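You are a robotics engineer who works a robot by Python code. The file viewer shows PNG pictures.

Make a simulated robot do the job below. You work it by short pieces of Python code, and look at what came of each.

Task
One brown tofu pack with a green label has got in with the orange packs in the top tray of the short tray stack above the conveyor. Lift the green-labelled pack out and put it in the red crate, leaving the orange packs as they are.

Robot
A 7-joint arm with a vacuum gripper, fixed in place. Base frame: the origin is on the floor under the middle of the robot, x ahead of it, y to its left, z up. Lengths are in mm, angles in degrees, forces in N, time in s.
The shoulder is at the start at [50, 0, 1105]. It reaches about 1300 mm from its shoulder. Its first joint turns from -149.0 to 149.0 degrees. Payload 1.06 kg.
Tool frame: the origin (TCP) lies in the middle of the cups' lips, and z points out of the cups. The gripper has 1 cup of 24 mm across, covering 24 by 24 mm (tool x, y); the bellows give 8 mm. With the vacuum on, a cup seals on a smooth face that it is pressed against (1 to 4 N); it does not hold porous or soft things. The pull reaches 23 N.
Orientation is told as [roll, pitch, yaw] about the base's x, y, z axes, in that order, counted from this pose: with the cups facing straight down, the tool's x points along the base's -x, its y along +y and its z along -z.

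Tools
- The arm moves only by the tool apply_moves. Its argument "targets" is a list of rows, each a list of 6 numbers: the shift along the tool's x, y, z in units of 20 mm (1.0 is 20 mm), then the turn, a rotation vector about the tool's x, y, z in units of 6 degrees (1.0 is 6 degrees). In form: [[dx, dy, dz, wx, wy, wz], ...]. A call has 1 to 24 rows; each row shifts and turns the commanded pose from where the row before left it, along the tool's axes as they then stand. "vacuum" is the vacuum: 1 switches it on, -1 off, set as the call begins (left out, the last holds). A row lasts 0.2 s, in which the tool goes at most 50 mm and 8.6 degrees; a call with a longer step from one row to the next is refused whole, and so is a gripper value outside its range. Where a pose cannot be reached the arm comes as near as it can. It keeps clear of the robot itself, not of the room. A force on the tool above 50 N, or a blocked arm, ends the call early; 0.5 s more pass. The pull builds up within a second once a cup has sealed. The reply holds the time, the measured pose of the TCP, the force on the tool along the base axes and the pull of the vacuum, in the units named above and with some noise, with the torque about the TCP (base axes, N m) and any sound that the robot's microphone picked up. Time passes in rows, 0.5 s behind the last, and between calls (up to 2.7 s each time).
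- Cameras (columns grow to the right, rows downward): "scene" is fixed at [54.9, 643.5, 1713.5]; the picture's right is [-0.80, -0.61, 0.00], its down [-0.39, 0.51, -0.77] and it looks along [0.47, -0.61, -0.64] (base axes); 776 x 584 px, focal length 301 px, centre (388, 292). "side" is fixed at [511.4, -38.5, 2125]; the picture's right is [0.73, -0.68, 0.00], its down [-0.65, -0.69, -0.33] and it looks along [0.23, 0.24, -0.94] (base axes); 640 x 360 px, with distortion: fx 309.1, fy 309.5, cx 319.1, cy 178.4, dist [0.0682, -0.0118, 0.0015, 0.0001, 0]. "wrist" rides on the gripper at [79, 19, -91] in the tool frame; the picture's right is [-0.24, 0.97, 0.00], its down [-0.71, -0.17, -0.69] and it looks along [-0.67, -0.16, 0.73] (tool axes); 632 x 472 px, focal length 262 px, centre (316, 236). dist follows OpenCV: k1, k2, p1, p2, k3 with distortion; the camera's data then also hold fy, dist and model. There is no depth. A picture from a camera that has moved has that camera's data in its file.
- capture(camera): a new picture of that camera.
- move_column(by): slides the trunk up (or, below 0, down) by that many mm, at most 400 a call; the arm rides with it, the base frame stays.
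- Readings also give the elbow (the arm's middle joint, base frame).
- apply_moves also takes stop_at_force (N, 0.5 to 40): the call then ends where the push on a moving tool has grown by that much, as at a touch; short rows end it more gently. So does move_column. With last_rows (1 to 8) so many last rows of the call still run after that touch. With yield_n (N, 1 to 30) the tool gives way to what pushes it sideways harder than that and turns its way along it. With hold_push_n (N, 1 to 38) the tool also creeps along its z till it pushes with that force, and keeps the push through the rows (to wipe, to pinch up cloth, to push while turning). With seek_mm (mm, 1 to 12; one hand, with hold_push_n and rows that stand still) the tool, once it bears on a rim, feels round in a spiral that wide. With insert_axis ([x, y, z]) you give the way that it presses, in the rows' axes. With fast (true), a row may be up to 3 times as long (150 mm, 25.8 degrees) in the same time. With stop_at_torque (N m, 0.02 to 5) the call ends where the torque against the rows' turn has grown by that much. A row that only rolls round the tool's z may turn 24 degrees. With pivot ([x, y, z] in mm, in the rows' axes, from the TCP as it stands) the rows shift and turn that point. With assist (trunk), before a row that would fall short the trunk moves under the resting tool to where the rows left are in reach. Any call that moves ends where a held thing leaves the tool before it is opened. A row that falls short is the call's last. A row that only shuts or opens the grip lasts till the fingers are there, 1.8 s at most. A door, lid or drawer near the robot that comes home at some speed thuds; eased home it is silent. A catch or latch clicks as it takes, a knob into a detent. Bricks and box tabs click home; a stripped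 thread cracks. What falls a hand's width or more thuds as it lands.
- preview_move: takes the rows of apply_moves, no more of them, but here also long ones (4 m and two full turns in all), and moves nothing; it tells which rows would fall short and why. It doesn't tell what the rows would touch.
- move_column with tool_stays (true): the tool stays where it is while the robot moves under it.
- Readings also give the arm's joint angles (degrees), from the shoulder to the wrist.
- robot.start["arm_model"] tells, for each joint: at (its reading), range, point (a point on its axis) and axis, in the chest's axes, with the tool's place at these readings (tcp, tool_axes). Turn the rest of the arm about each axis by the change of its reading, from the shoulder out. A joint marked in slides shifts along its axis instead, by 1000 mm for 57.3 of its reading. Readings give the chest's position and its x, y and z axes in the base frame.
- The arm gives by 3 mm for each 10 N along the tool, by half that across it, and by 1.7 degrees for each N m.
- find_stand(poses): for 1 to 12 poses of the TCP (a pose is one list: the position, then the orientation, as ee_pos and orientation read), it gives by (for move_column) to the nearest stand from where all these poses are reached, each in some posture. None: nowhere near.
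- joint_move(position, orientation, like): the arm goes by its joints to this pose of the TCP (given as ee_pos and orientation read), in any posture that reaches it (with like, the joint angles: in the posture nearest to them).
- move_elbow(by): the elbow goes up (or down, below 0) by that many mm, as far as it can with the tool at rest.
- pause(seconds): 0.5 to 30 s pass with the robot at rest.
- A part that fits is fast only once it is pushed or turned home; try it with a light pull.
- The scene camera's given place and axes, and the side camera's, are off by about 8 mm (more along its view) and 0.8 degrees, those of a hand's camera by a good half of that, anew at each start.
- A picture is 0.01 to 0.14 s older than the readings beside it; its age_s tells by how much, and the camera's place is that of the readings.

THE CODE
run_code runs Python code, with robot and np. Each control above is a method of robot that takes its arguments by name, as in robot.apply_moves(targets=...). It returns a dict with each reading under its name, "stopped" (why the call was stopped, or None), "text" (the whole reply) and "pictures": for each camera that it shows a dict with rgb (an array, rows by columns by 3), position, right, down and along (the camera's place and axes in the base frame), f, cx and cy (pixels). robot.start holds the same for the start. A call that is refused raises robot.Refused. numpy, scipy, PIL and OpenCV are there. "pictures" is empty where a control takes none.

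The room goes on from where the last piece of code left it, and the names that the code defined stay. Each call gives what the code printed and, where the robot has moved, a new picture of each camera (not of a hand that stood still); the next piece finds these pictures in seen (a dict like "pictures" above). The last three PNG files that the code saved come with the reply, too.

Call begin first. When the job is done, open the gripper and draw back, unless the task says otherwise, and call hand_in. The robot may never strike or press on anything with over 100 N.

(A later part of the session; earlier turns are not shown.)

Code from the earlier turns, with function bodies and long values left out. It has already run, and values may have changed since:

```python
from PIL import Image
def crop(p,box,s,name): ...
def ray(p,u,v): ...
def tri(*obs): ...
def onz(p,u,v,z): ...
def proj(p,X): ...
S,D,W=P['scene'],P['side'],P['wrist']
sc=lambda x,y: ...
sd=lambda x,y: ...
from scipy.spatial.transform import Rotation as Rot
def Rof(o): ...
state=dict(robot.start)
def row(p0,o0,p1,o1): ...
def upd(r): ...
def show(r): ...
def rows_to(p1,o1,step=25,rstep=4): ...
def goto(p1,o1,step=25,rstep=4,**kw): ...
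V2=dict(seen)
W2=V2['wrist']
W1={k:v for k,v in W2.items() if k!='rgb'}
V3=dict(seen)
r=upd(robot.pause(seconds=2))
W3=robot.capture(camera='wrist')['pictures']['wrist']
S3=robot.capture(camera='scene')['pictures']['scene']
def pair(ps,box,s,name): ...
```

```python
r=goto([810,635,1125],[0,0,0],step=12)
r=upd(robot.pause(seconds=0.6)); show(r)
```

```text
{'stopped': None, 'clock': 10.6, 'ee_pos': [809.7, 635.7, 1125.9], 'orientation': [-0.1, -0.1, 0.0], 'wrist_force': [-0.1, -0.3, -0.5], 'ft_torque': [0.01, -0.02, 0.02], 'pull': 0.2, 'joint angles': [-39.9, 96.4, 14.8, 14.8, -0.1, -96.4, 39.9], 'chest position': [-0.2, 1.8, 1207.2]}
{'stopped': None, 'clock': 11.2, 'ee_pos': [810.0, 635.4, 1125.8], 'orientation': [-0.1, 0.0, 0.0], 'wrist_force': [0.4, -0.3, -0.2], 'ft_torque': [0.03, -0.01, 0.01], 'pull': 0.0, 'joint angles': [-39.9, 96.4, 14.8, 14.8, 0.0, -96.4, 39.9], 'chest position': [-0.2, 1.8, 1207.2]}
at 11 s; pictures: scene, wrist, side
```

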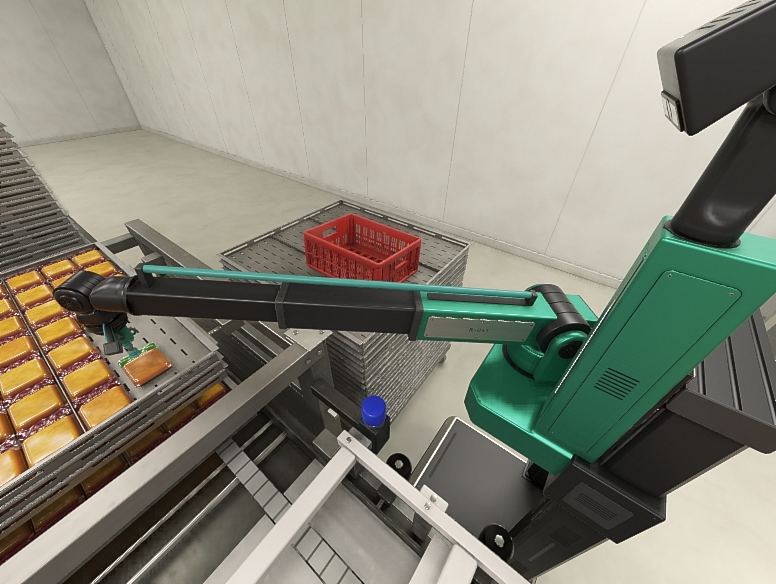

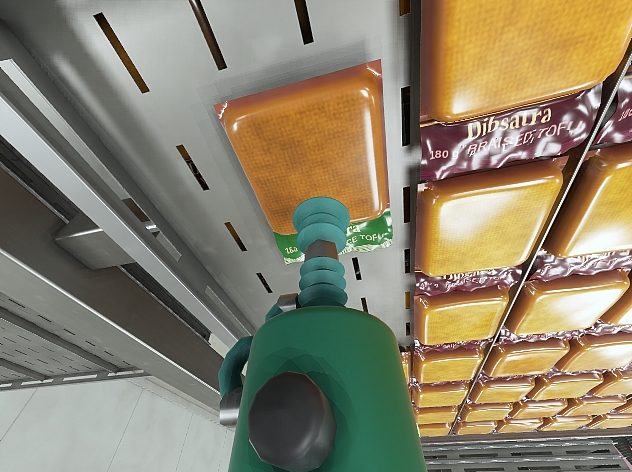

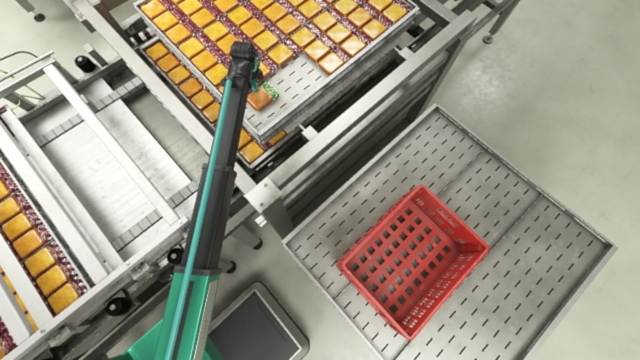

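```python
W4=seen['wrist']
c=[onz(W4,*q,1070) for q in [(214,104),(381,59),(389,209),(273,233)]]; print(c,np.mean(c,0))
print(tri((W3,452,152),(W4,390,209)),tri((W3,295,181),(W4,273,233)))
r=goto([811,635,1098],[0,0,0],step=10,stop_at_force=3)
if not r['stopped']:
    r=upd(robot.apply_moves(targets=[[0,0,0.1,0,0,0]]*18,stop_at_force=2.5)); print(r['text'])
```

```text
[array([ 760.6,  591.1, 1070. ]), array([ 761. ,  676.7, 1070. ]), array([ 851.1,  676. , 1070. ]), array([ 853.7,  589.6, 1070. ])] [ 806.6   633.35 1070.  ]
(array([ 851.1,  676.9, 1071.1]), [0.7, 0.7]) (array([ 845.5,  593.2, 1079.3]), [0.5, 0.5])
{'stopped': None, 'clock': 12.8, 'ee_pos': [811.0, 636.1, 1097.6], 'orientation': [-0.1, 0.0, 0.0], 'wrist_force': [-0.5, -0.9, 0.1], 'ft_torque': [0.02, 0.0, -0.01], 'pull': 0.0, 'joint angles': [-39.9, 94.8, 14.7, 14.7, 0.0, -94.8, 39.9], 'chest position': [-0.2, 1.7, 1207.2]}
clock: 15.5
ee_pos: [810.6, 635.4, 1080.9]
orientation: [-0.1, 0.0, 0.0]
wrist_force: [0.3, 0.4, 2.5]
ft_torque: [0.01, 0.01, 0.03]
pull: 0.0
joint angles: [-39.9, 93.8, 14.7, 14.7, 0.0, -93.8, 39.9]
elbow: [732.5, 570.5, 1266.8]
joints allow a turn about the tool's z of: [130.0, -210.0]
trunk travel left (down, up): [-703.0, 7.0]
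chest position: [-0.4, 1.7, 1207.2]
chest axes: [[1.0, 0.0, 0.0002], [0.0, 1.0, -0.0001], [-0.0002, 0.0001, 1.0]]
stopped in row 11: the force on the tool changed by as much as was asked; the commanded pose now lies on the row's line, as far along as the tool got
at 15 s; pictures: scene, wrist, side
```

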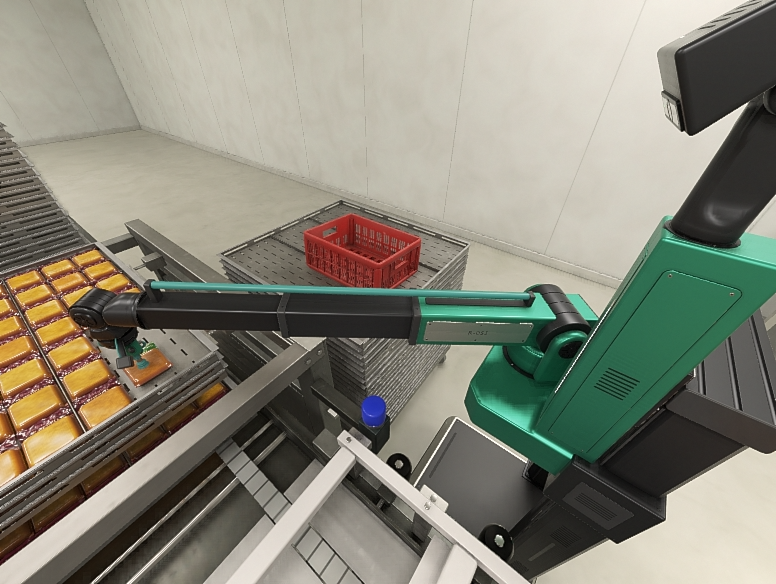

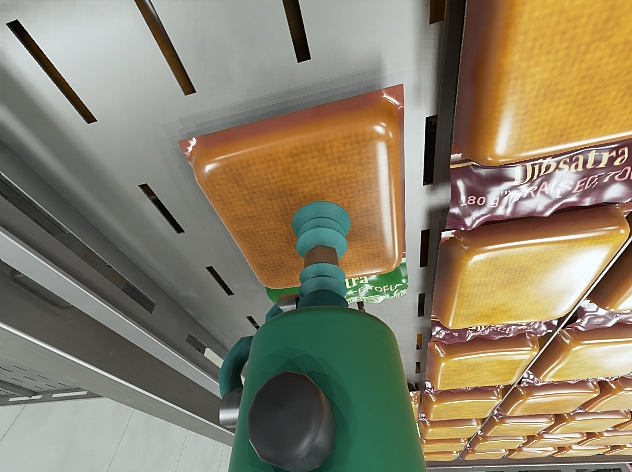

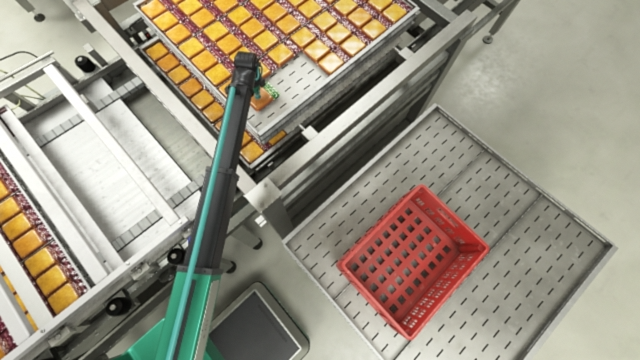

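```python
r=upd(robot.apply_moves(targets=[[0]*6]*5,vacuum=1)); print(r['text'])
if r['pull']>10:
    r=upd(robot.apply_moves(targets=[[0,0,-0.15,0,0,0]]*4+[[0,0,-0.4,0,0,0]]*6+[[0]*6]*3)); print(r['text'])
```

```text
clock: 17.0
ee_pos: [810.6, 635.4, 1080.5]
orientation: [-0.1, 0.0, 0.0]
wrist_force: [0.8, 0.1, 1.7]
mean force: [0.66, 0.12, 1.69]
ft_torque: [0.01, 0.01, -0.02]
pull: 22.8
joint angles: [-39.9, 93.8, 14.7, 14.7, 0.0, -93.8, 39.9]
elbow: [732.5, 570.5, 1266.8]
joints allow a turn about the tool's z of: [130.0, -210.0]
trunk travel left (down, up): [-703.0, 7.0]
chest position: [-0.4, 1.6, 1207.2]
chest axes: [[1.0, 0.0, 0.0001], [0.0, 1.0, 0.0], [-0.0001, 0.0, 1.0]]
clock: 19.7
ee_pos: [810.1, 635.0, 1139.7]
orientation: [-0.1, 0.0, 0.0]
wrist_force: [0.0, -0.2, -1.4]
mean force: [-0.03, 0.31, -1.62]
ft_torque: [0.01, 0.05, -0.01]
pull: 23.0
joint angles: [-39.9, 97.2, 14.8, 14.8, 0.0, -97.2, 39.9]
elbow: [736.0, 569.1, 1323.3]
joints allow a turn about the tool's z of: [130.0, -210.0]
trunk travel left (down, up): [-703.0, 7.0]
chest position: [-0.1, 1.8, 1207.2]
chest axes: [[1.0, 0.0, -0.0001], [0.0, 1.0, -0.0001], [0.0001, 0.0001, 1.0]]
at 20 s; pictures: scene, wrist, side
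```

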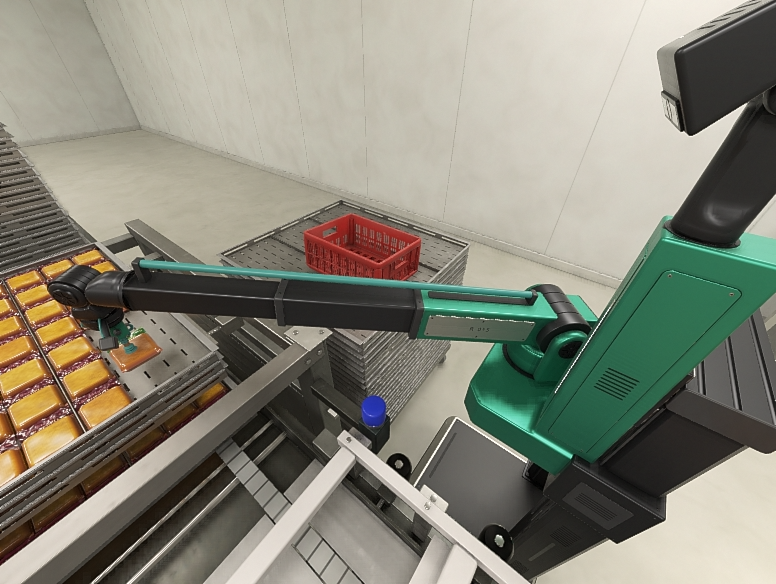

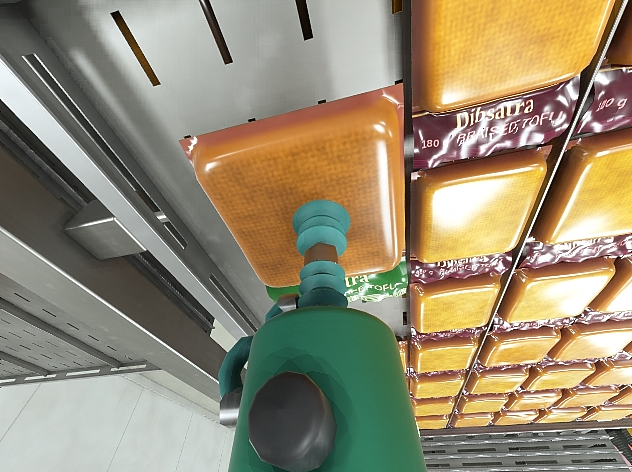

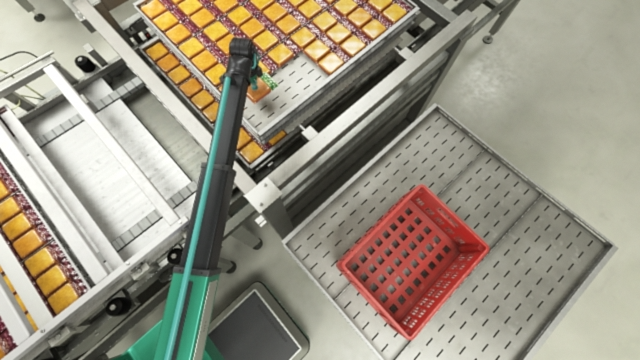

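```python
print('rail corner',tri((V1s:=V2['scene'],308,334),(V2['side'],263,194)))
print('rail far',tri((V2['scene'],133,223),(V2['side'],510,2)))
for z in (1050,1100,1150): print(z,onz(S,133,223,z),onz(D,400,85,z))
r=goto([810,635,1270],[0,0,0],step=15)
for p in [[830,300,1270],[815,-175,1270]]:
    print(p,robot.preview_move(targets=[row(state['ee_pos'],state['orientation'],p,[0,0,0])])['text'])
```

```text
rail corner (array([ 579.5,  320.7, 1085. ]), [2.5, 2.5])
rail far (array([2067.2,  289.3,  957.6]), [1.8, 1.8])
1050 [1824.7  333.1 1050. ] [1284.6  304.6 1050. ]
1100 [1691.3  356.5 1100. ] [1248.6  288.6 1100. ]
1150 [1557.9  379.9 1150. ] [1212.7  272.7 1150. ]
{'stopped': None, 'clock': 21.9, 'ee_pos': [810.4, 635.0, 1270.4], 'orientation': [-0.1, 0.0, 0.0], 'wrist_force': [0.2, 0.3, -0.7], 'ft_torque': [-0.01, -0.01, 0.04], 'pull': 22.5, 'joint angles': [-39.8, 104.5, 15.5, 15.5, 0.0, -104.5, 39.8], 'chest position': [-0.1, 1.8, 1207.2]}
[830, 300, 1270] every row is in reach
[815, -175, 1270] every row is in reach
at 22 s; pictures: scene, wrist, side
```

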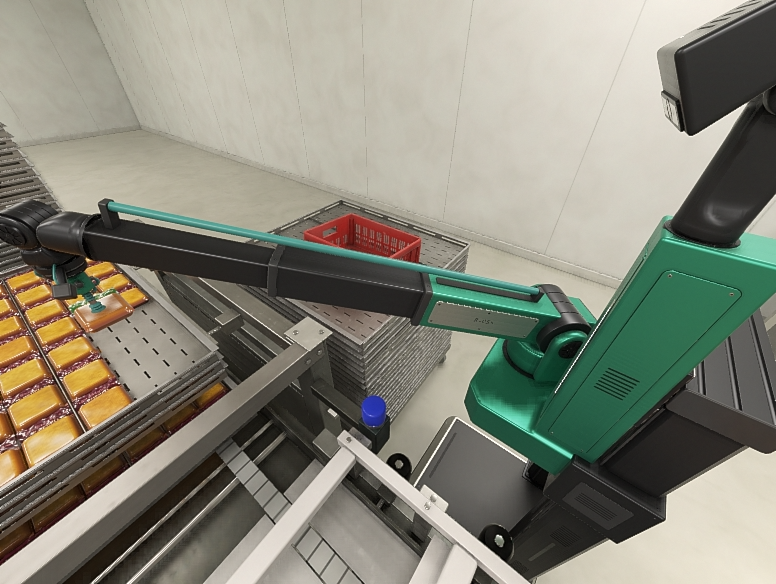

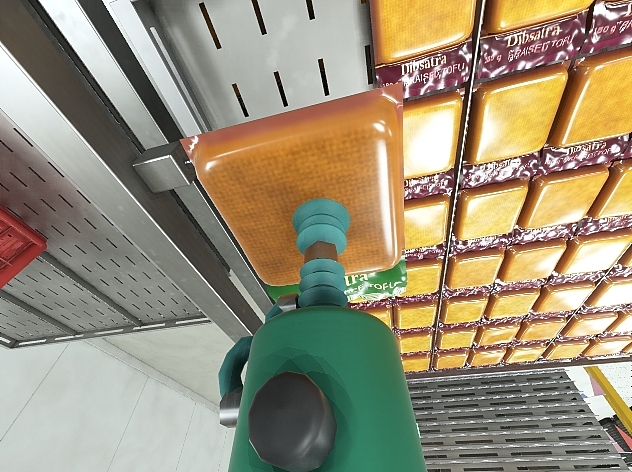

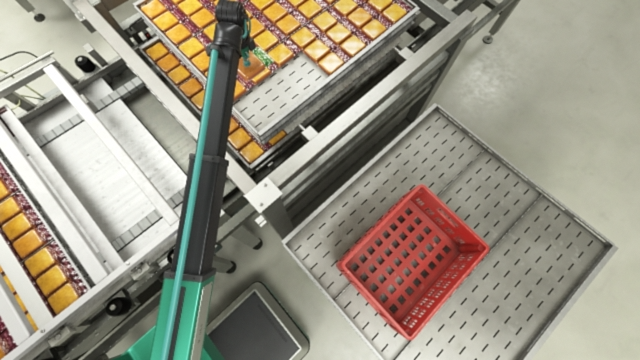

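```python
r=goto([805,230,1265],[0,0,0],step=20)
if r and not r['stopped'] and r['pull']>15:
    Wa=robot.capture(camera='wrist')['pictures']['wrist']
    r=goto([800,-175,1250],[0,0,0],step=20)
    Image.fromarray(Wa['rgb']).save('a.png')
```

```text
{'stopped': None, 'clock': 26.6, 'ee_pos': [803.4, 229.8, 1262.8], 'orientation': [-0.1, 0.0, 0.0], 'wrist_force': [0.8, 0.2, -3.0], 'ft_torque': [0.01, 0.02, 0.0], 'pull': 22.8, 'joint angles': [-17.0, 107.5, 9.9, 9.9, 0.0, -107.5, 17.0], 'chest position': [-0.1, 1.8, 1207.2]}
{'stopped': None, 'clock': 31.2, 'ee_pos': [797.4, -176.6, 1249.0], 'orientation': [-0.1, 0.0, 0.0], 'wrist_force': [-0.1, 0.6, -1.7], 'ft_torque': [0.0, 0.03, -0.01], 'pull': 22.9, 'joint angles': [13.3, 107.1, 9.2, 9.2, 0.0, -107.1, -13.4], 'chest position': [-0.1, 1.7, 1207.2]}
at 31 s; pictures: scene, wrist, side, a.png
```

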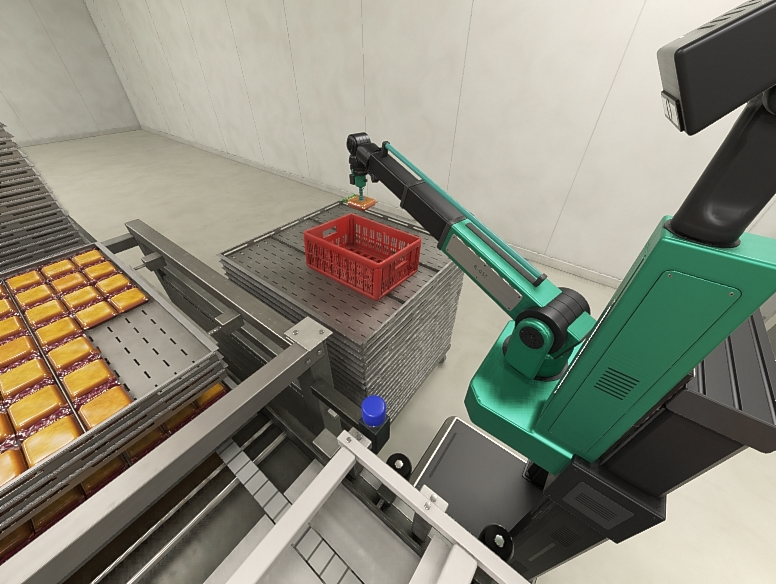

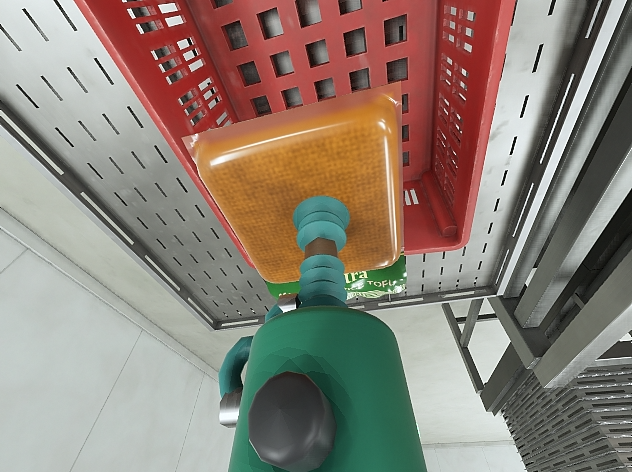

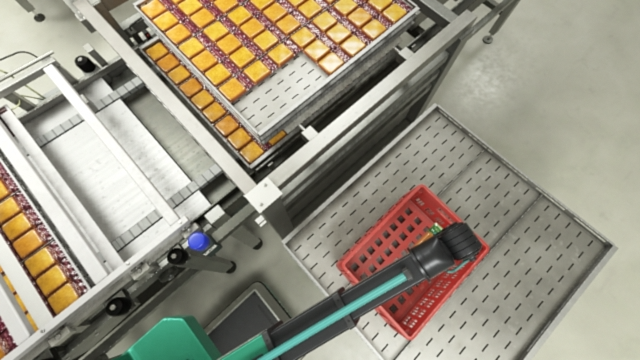

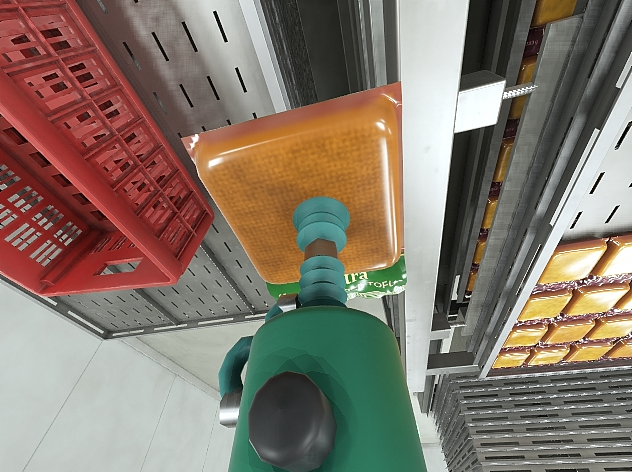

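```python
Wb=seen['wrist']
print('rim corner',tri((Wa,176,284),(Wb,464,247)), tri((Wa,176,284),(Wb,464,247),sd(505,78)))
r=goto([795,-178,1110],[0,0,0],step=15)
Wc=robot.capture(camera='wrist')['pictures']['wrist']; Sc=robot.capture(camera='scene')['pictures']['scene']
crop(Sc,(280,150,500,330),5,'a.png')
crop(Wb,(180,0,500,130),3,'b.png')
crop(Wc,(100,0,500,150),3,'c.png')
```

```text
rim corner (array([ 989.9,  -33.5, 1111.4]), [1.7, 1.7]) (array([ 990.5,  -34.9, 1111. ]), [1.8, 2.4, 2.1])
{'stopped': None, 'clock': 33.5, 'ee_pos': [796.5, -178.0, 1109.2], 'orientation': [-0.1, 0.0, 0.0], 'wrist_force': [-0.5, 0.8, -2.2], 'ft_torque': [-0.01, -0.01, -0.05], 'pull': 22.5, 'joint angles': [13.3, 97.0, 8.4, 8.4, 0.0, -96.9, -13.3], 'chest position': [-0.1, 1.6, 1207.2]}
at 34 s; pictures: scene, wrist, side, a.png, b.png, c.png
```

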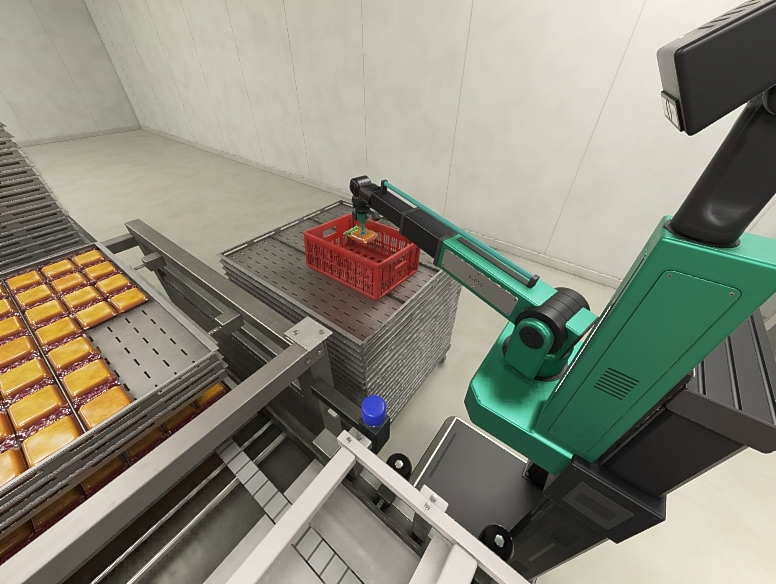

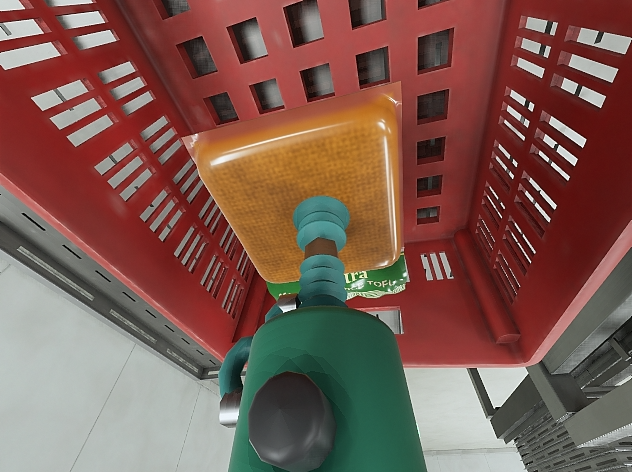

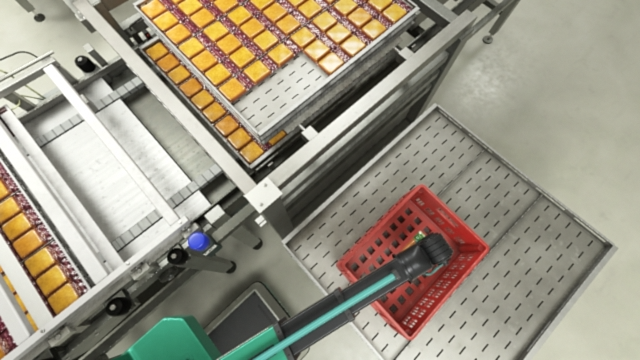

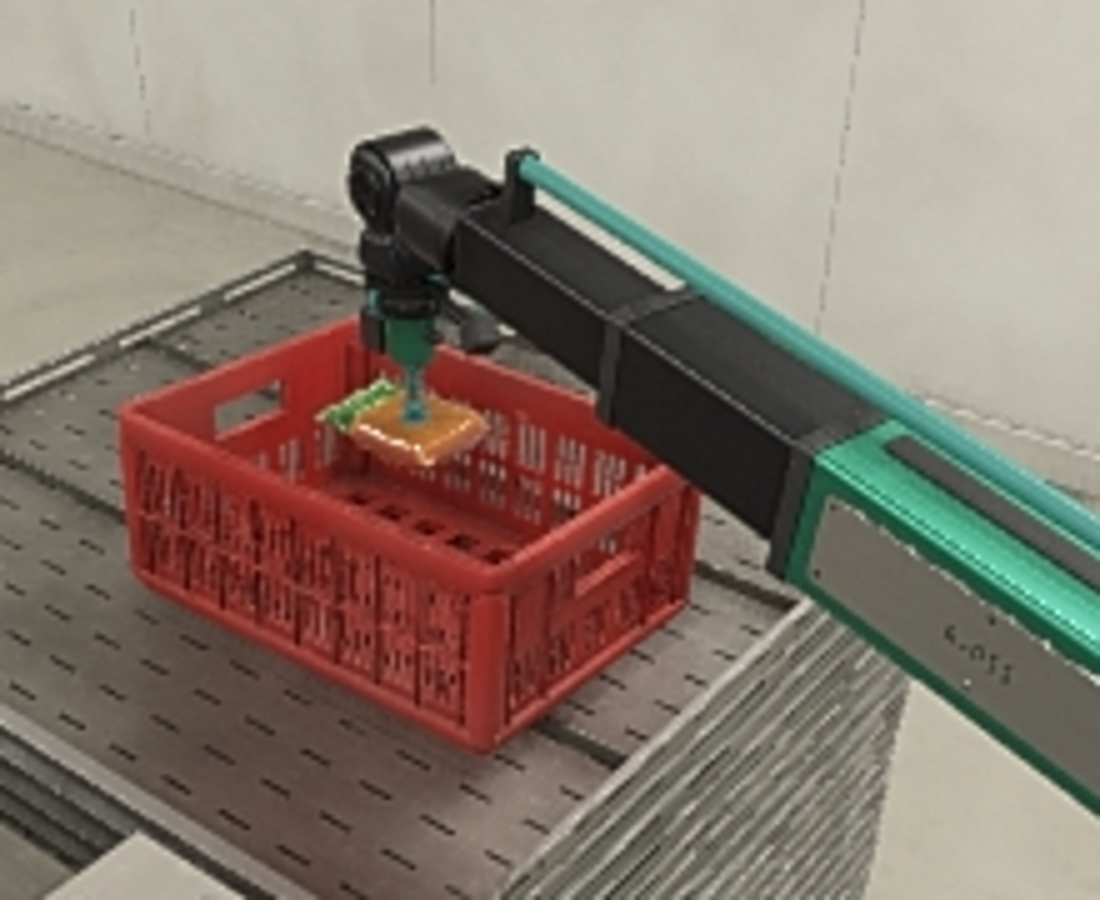

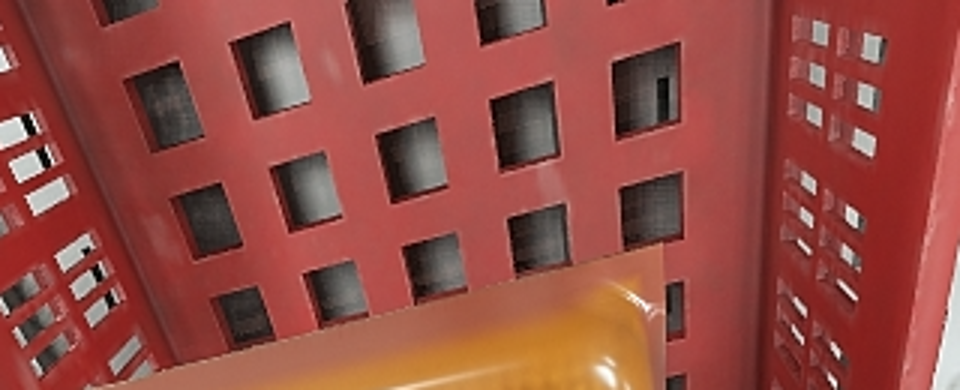

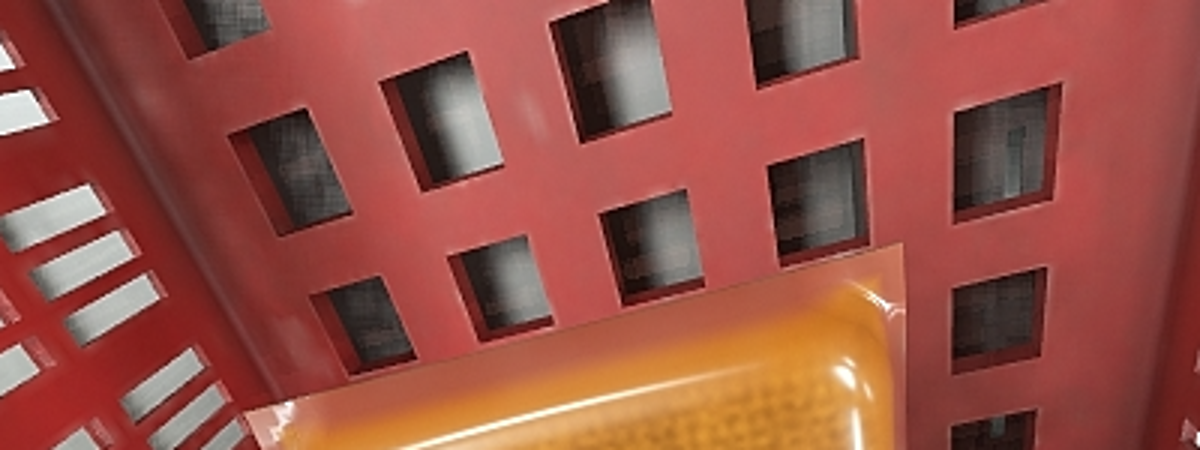

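```python
wb=lambda x,y:(Wb,180+x/3,y/3); wc=lambda x,y:(Wc,100+x/3,y/3)
for a,b in [((124,78),(229,134)),((151,153),(281,237)),((612,60),(954,112)),((680,42),(1063,83)),((364,84),(580,143)),((425,67),(672,117)),((230,42),(380,80)),((490,100),(767,163)),((172,198),(309,295))]:
    print(tri(wb(*a),wc(*b)))
print('rim',tri((Wb,464,247),(Wc,535,365)),tri((Wa,176,284),(Wc,535,365)))
# side view of the holes: first row near x
for z in (950,960): print(z,[onz(*sd(*q),z) for q in [(175,485),(367,692),(443,208),(633,397)]])
# arm thickness from scene picture
for dz in (0,-30,-40,-50):
    sh=np.array([50,0,1207.]); wr=np.array([796.5,-178,1302.]); q=sh+(wr-sh)*0.76+[0,0,dz]
    print(dz,(proj(Sc,q)-[280,150])*5)
```

```text
(array([ 722.2, -278. ,  931.6]), [0.1, 0.1])
(array([ 748.5, -280.3,  925.9]), [0.2, 0.2])
(array([761.9, -87.2, 943.1]), [0.3, 0.3])
(array([761.8, -62.2, 947.3]), [0.0, 0.0])
(array([ 745.7, -183.1,  944.9]), [0.3, 0.3])
(array([ 747.5, -158.5,  929.7]), [0.2, 0.2])
(array([ 721.5, -231.1,  935.3]), [0.2, 0.2])
(array([ 764.6, -134.4,  926.2]), [0.1, 0.1])
(array([ 764.3, -276.5,  934. ]), [0.6, 0.6])
rim (array([ 988.5,  -32.3, 1110. ]), [1.1, 1.1]) (array([ 989.2,  -31.8, 1111.7]), [2.2, 2.2])
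950 [array([654.7, -76.6, 950. ]), array([ 654.7, -261.8,  950. ]), array([951.7, -73.3, 950. ]), array([ 945.9, -260.5,  950. ])]
960 [array([653.4, -76.3, 960. ]), array([ 653.5, -259.9,  960. ]), array([948., -73., 960.]), array([ 942.2, -258.6,  960. ])]
0 [576.5 299. ]
-30 [576.  340.5]
-40 [576.  353.5]
-50 [575.5 367. ]
at 34 s; pictures: none, as the robot has not moved
```

```python
pts={(0,0):(229,134),(0,1):(380,80),(0,2):(550,21),(1,0):(309,295),(1,1):(447,256),(1,2):(599,213),(1,3):(767,163),(1,4):(954,112),(2,4):(952,288),(3,4):(950,426)}
from scipy.optimize import least_squares
def projf(p,X):
    q=X-p['position'];return np.array([p['cx']+p['f']*(q@p['right'])/(q@p['along']),p['cy']+p['f']*(q@p['down'])/(q@p['along'])])
ptsb={(0,0):(124,78),(0,1):(230,42),(1,0):(172,198),(1,1):(270,167),(1,2):(376,134),(1,3):(490,100),(1,4):(612,60),(2,4):(619,189),(2,3):(508,219),(2,2):(402,247),(2,1):(303,273),(2,0):(212,298)}
def res(v):
    R=Rot.from_euler('xyz',v[3:6],degrees=True).as_matrix();o=[]
    for dd,f in ((pts,wc),(ptsb,wb)):
        for (i,j),uv in dd.items():
            p,u,w=f(*uv); o+=list(projf(p,v[:3]+R@np.array([i*v[6],j*v[7],0]))-[u,w])
    return o
s=least_squares(res,[722,-278,932,0,0,0,42,47]); print(s.x.round(1),np.abs(s.fun).max())
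r=goto([812,-172,1010],[0,0,0],step=10,stop_at_force=4)
Sc=robot.capture(camera='scene')['pictures']['scene']
crop(Sc,(280,170,500,330),5,'a.png')
```

```text
[ 7.222e+02 -2.794e+02  9.286e+02  4.900e+00  3.000e-01  1.000e+00
  4.290e+01  4.780e+01] 0.759307638061216
{'stopped': None, 'clock': 37.9, 'ee_pos': [812.6, -170.0, 1011.6], 'orientation': [-0.1, 0.0, 0.0], 'wrist_force': [0.5, -0.9, -2.7], 'ft_torque': [0.03, 0.03, 0.0], 'pull': 22.7, 'joint angles': [12.6, 89.8, 8.6, 8.6, 0.0, -89.8, -12.6], 'chest position': [0.0, 1.6, 1207.2]}
at 38 s; pictures: scene, wrist, side, a.png
```

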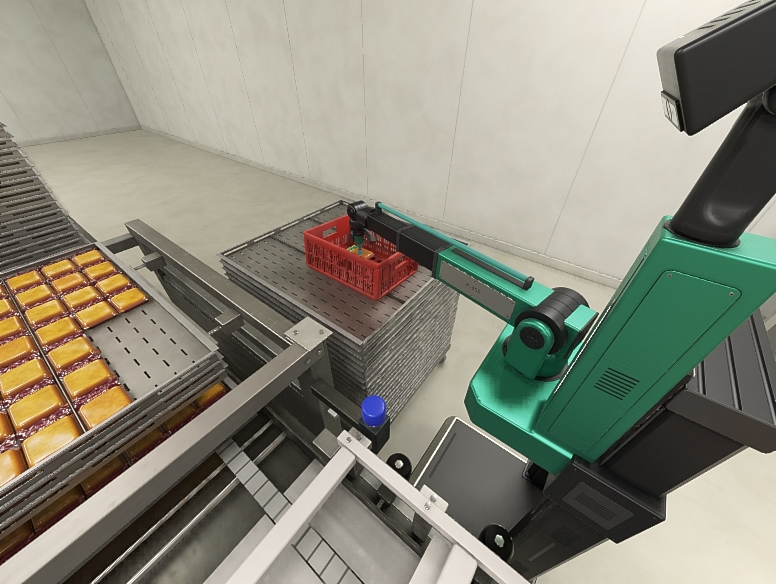

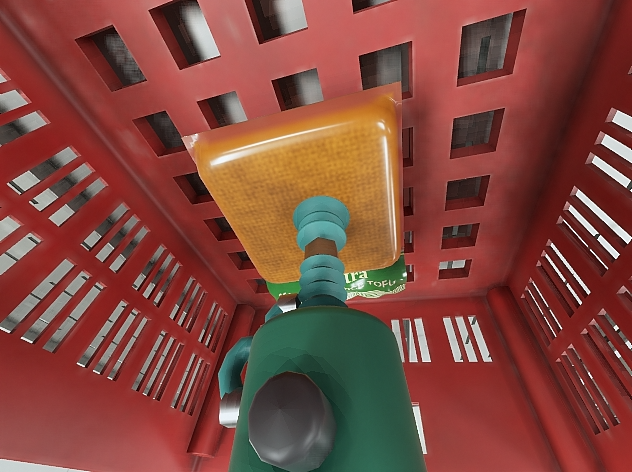

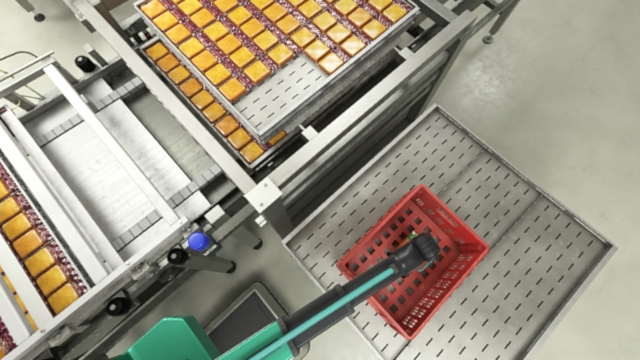

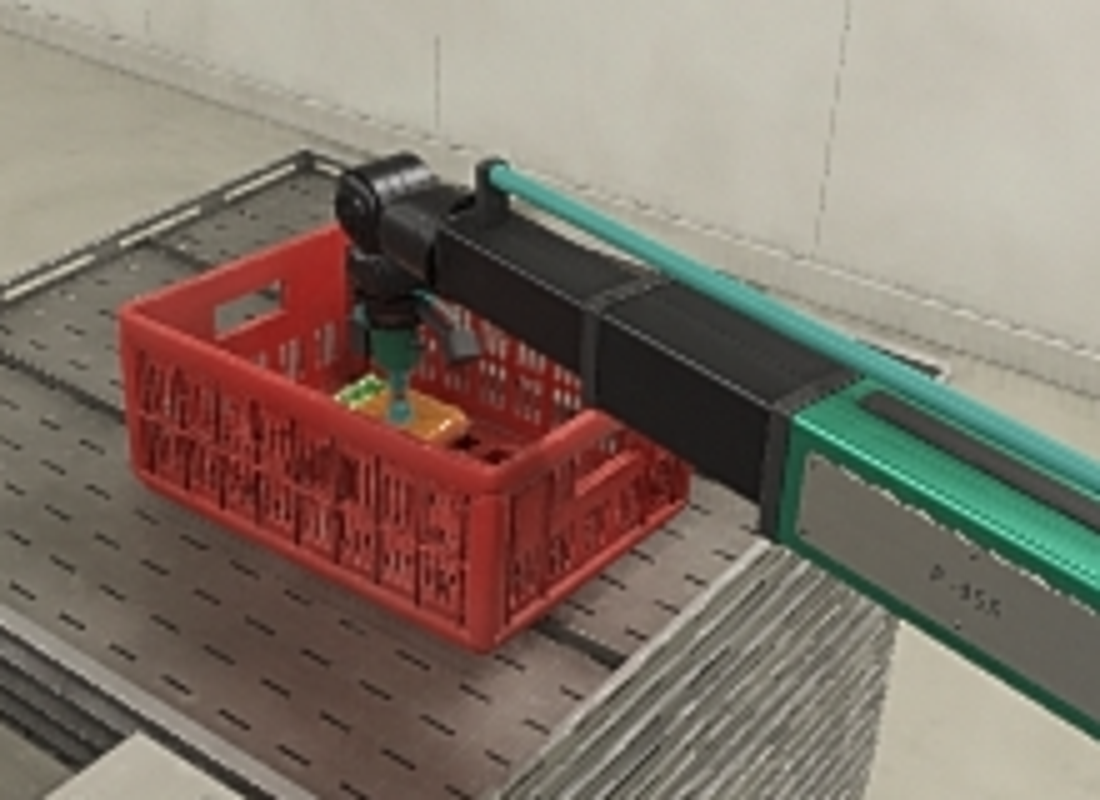

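```python
r=goto([815,-176,982],[4.9,0,0],step=6,rstep=1,stop_at_force=4)
if r and not r['stopped']:
    r=upd(robot.apply_moves(targets=[[0,0,0.08,0,0,0]]*22,stop_at_force=2.5)); print(r['text'])
    r=upd(robot.pause(seconds=0.8)); print(r['text'])
Sc=robot.capture(camera='scene')['pictures']['scene']
crop(Sc,(280,170,500,330),5,'a.png')
```

```text
{'stopped': None, 'clock': 39.5, 'ee_pos': [813.3, -176.3, 981.3], 'orientation': [5.4, -0.1, 0.0], 'wrist_force': [-0.8, -0.2, -2.0], 'ft_torque': [0.03, 0.01, 0.05], 'pull': 22.7, 'joint angles': [14.3, 87.5, 8.8, 8.8, 5.3, -88.9, -14.5], 'chest position': [-0.1, 1.6, 1207.2]}
clock: 42.9
ee_pos: [813.7, -172.2, 963.4]
orientation: [5.4, -0.2, 0.0]
wrist_force: [-0.8, -0.3, -1.1]
ft_torque: [0.03, 0.03, 0.0]
pull: 23.1
joint angles: [14.1, 86.2, 8.8, 8.8, 5.3, -87.5, -14.4]
elbow: [718.1, -167.9, 1162.1]
joints allow a turn about the tool's z of: [180.0, -150.0]
trunk travel left (down, up): [-703.0, 7.0]
chest position: [-0.1, 1.6, 1207.2]
chest axes: [[1.0, 0.0, -0.0001], [0.0, 1.0, 0.0], [0.0001, 0.0, 1.0]]
stopped in row 14: the force on the tool changed by as much as was asked; the commanded pose now lies on the row's line, as far along as the tool got
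clock: 43.7
ee_pos: [813.7, -172.2, 963.5]
orientation: [5.4, -0.2, 0.0]
wrist_force: [-0.3, 0.5, -2.2]
mean force: [-0.26, 0.32, -1.83]
ft_torque: [0.0, 0.02, 0.0]
pull: 22.8
joint angles: [14.1, 86.2, 8.8, 8.8, 5.3, -87.5, -14.4]
elbow: [718.1, -167.9, 1162.1]
trunk travel left (down, up): [-703.0, 7.0]
chest position: [-0.1, 1.6, 1207.2]
chest axes: [[1.0, 0.0, -0.0001], [0.0, 1.0, 0.0], [0.0001, 0.0, 1.0]]
at 44 s; pictures: scene, wrist, side, a.png
```

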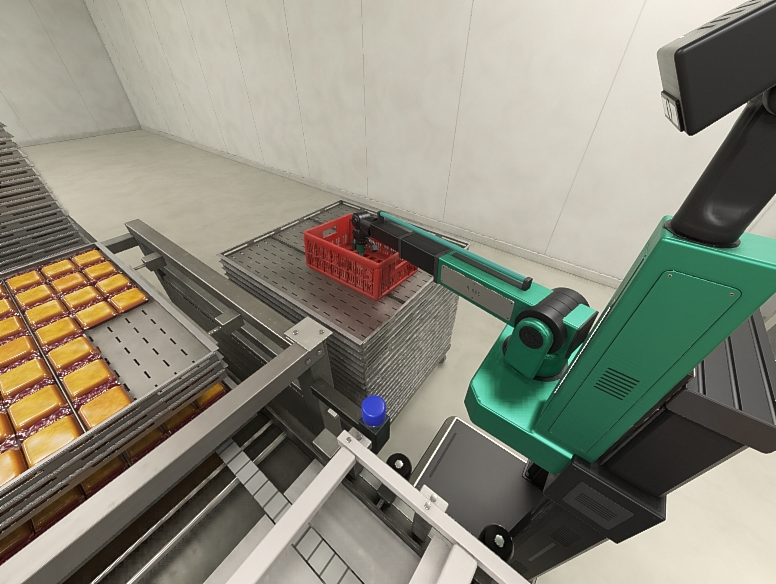

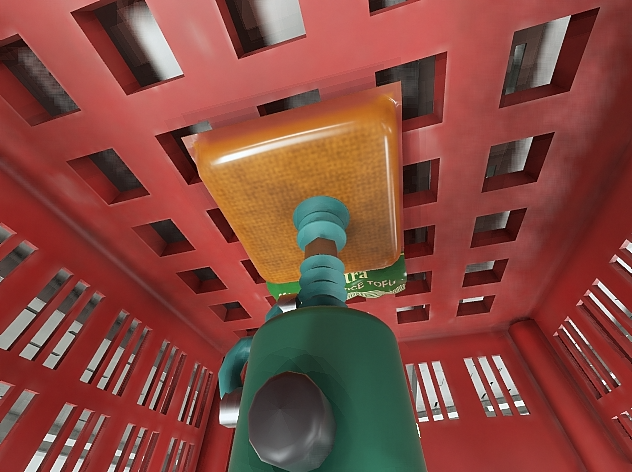

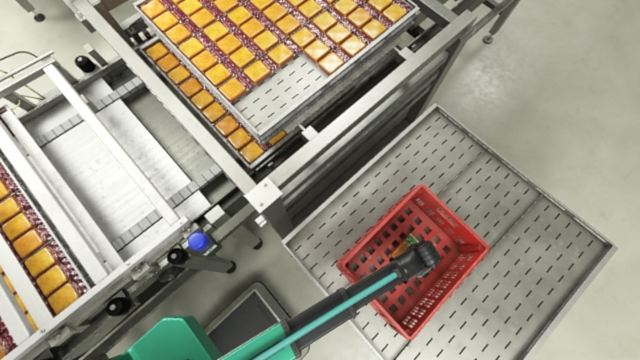

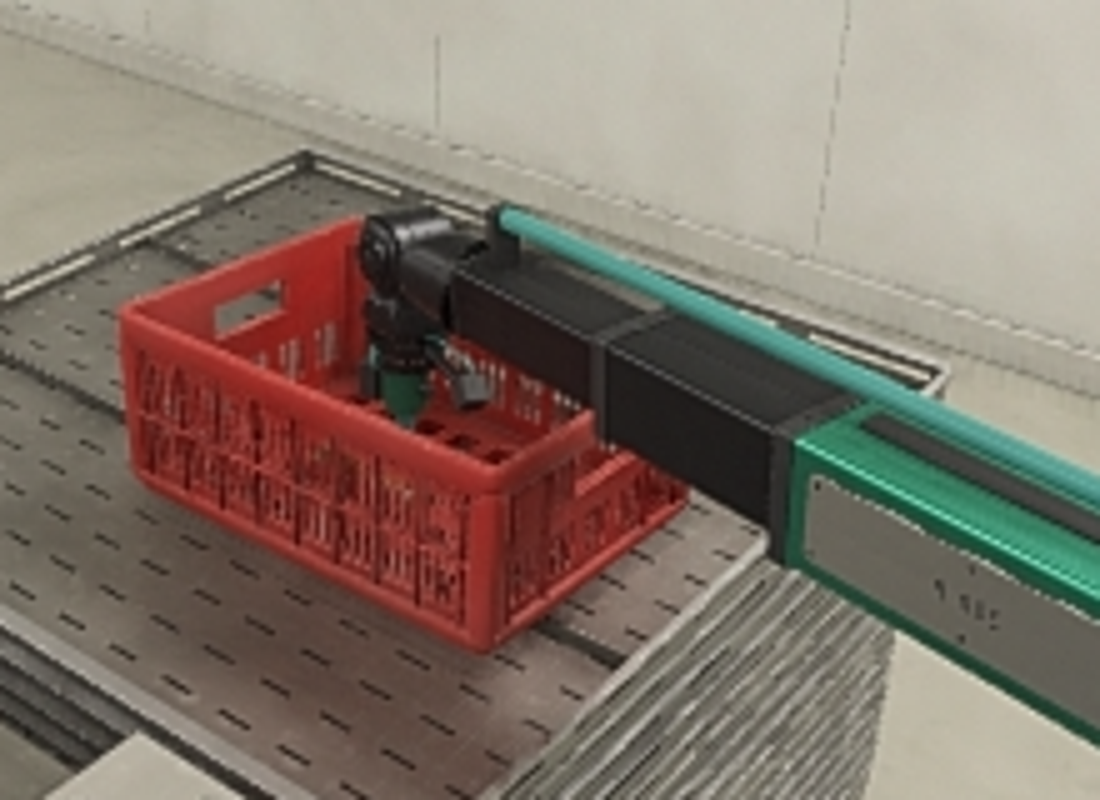

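```python
for i in range(10):
    r=upd(robot.apply_moves(targets=[[0,0,0.05,0,0,0]]+[[0]*6]*4))
    print(r['ee_pos'],r.get('mean force'),r['pull'],r['stopped'])
    if r['stopped'] or r['mean force'][2]>-0.2: break
```

```text
[813.7, -172.0, 962.9] [0.06, 0.21, 1.55] 22.8 None
at 45 s; pictures: scene, wrist, side
```

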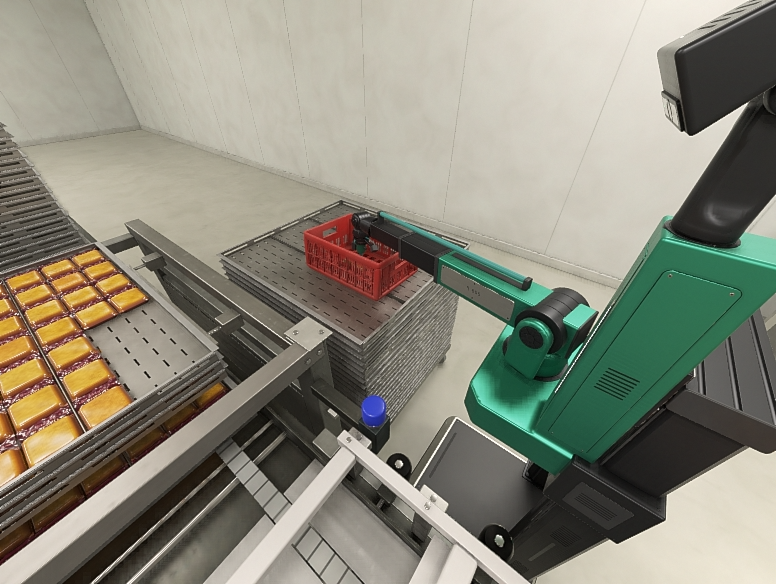

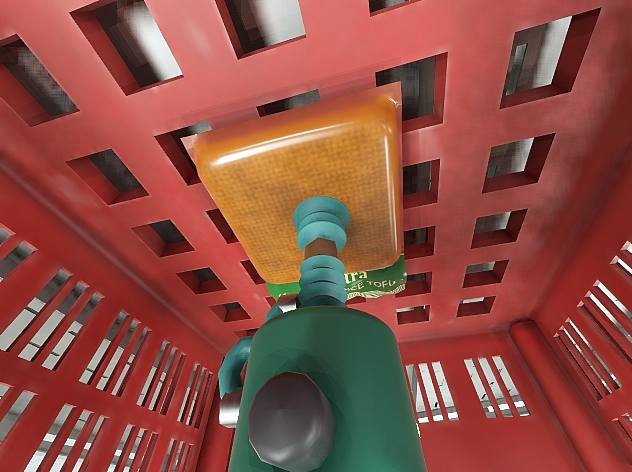

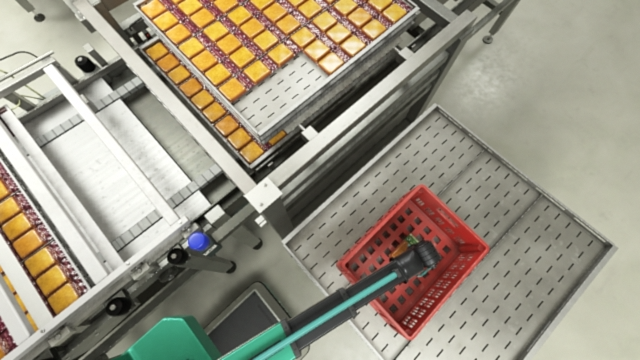

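```python
r=upd(robot.apply_moves(targets=[[0]*6]*6,vacuum=-1)); print(r['text'])
if r['pull']<1.5:
    r=upd(robot.apply_moves(targets=[[0,0,-0.15,0,0,0]]*5+[[0,0,-0.5,0,0,0]]*4+[[0]*6]*3)); print(r['text'])
```

```text
clock: 46.6
ee_pos: [814.3, -173.2, 961.2]
orientation: [5.3, -0.1, 0.1]
wrist_force: [0.0, -0.2, 0.8]
mean force: [-0.05, -0.12, 0.5]
ft_torque: [-0.01, 0.01, -0.03]
pull: 0.0
joint angles: [14.1, 86.1, 8.8, 8.8, 5.2, -87.3, -14.4]
elbow: [718.8, -168.7, 1162.7]
joints allow a turn about the tool's z of: [180.0, -150.0]
trunk travel left (down, up): [-703.0, 7.0]
chest position: [-0.2, 1.6, 1207.2]
chest axes: [[1.0, 0.0, 0.0], [0.0, 1.0, 0.0], [0.0, 0.0, 1.0]]
clock: 49.1
ee_pos: [812.8, -178.6, 1016.3]
orientation: [5.3, -0.1, 0.1]
wrist_force: [0.3, -0.2, 0.0]
mean force: [0.06, -0.17, 0.01]
ft_torque: [-0.02, 0.0, -0.01]
pull: 0.0
joint angles: [14.5, 90.1, 8.8, 8.8, 5.2, -91.3, -14.5]
elbow: [716.6, -169.6, 1207.9]
joints allow a turn about the tool's z of: [180.0, -150.0]
trunk travel left (down, up): [-703.0, 7.0]
chest position: [-0.2, 1.6, 1207.2]
chest axes: [[1.0, 0.0, 0.0], [0.0, 1.0, 0.0], [0.0, 0.0, 1.0]]
at 49 s; pictures: scene, wrist, side
```

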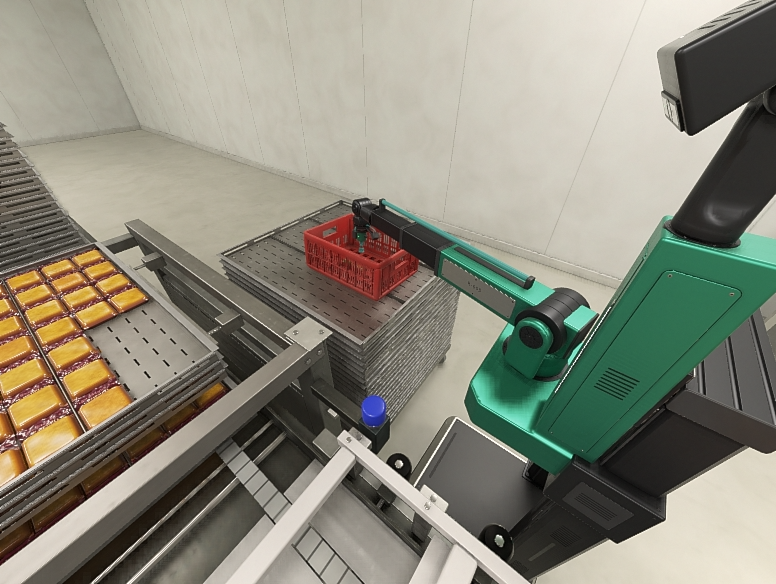

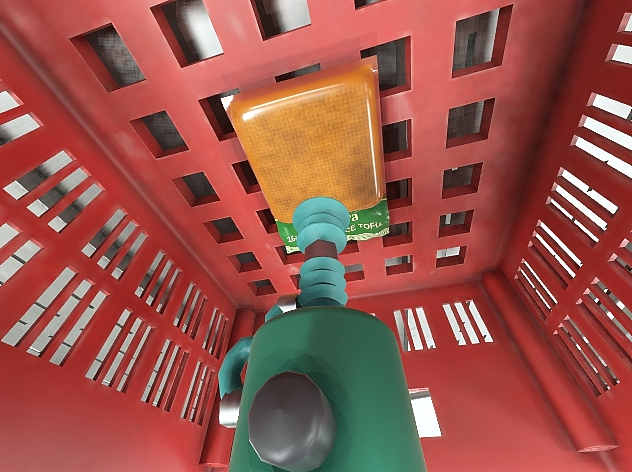

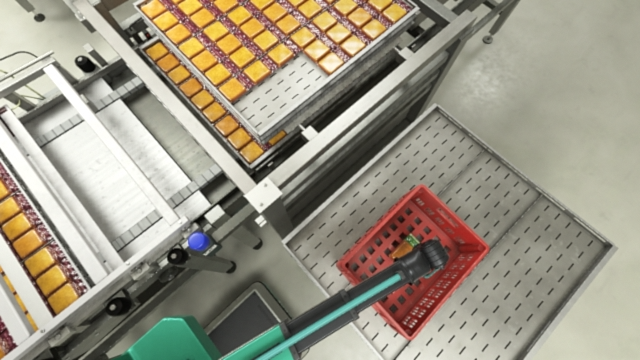

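```python
r=goto([812,-178,1270],[0,0,0],step=20)
r=goto([830,130,1290],[0,0,0],step=25)
r=upd(robot.pause(seconds=2)); show(r)
De=robot.capture(camera='side')['pictures']['side']; Se=robot.capture(camera='scene')['pictures']['scene']
pair([D,De],(130,0,430,175),3,'a.png')
pair([D,De],(320,170,510,350),4,'b.png')
pair([S,Se],(0,230,240,500),3,'c.png')
```

```text
{'stopped': None, 'clock': 52.1, 'ee_pos': [812.4, -177.4, 1270.3], 'orientation': [-0.1, 0.0, -0.2], 'wrist_force': [-1.3, 0.0, -0.3], 'ft_torque': [-0.02, 0.03, -0.04], 'pull': 0.0, 'joint angles': [13.2, 108.0, 9.9, 9.9, 0.0, -108.2, -12.9], 'chest position': [-0.2, 1.7, 1207.2]}
{'stopped': None, 'clock': 55.1, 'ee_pos': [832.3, 128.2, 1289.6], 'orientation': [-0.1, 0.0, -0.2], 'wrist_force': [0.5, -0.5, 0.0], 'ft_torque': [-0.01, -0.01, 0.0], 'pull': 0.0, 'joint angles': [-9.3, 109.1, 10.3, 10.3, 0.0, -109.2, 9.6], 'chest position': [-0.2, 1.6, 1207.2]}
{'stopped': None, 'clock': 57.1, 'ee_pos': [832.1, 128.2, 1289.4], 'orientation': [-0.1, 0.0, -0.2], 'wrist_force': [-0.8, -0.4, -0.5], 'ft_torque': [-0.01, -0.05, -0.03], 'pull': 0.1, 'joint angles': [-9.3, 109.1, 10.3, 10.3, 0.1, -109.2, 9.6], 'chest position': [-0.2, 1.7, 1207.2]}
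at 57 s; pictures: scene, wrist, side, a.png, b.png, c.png
```

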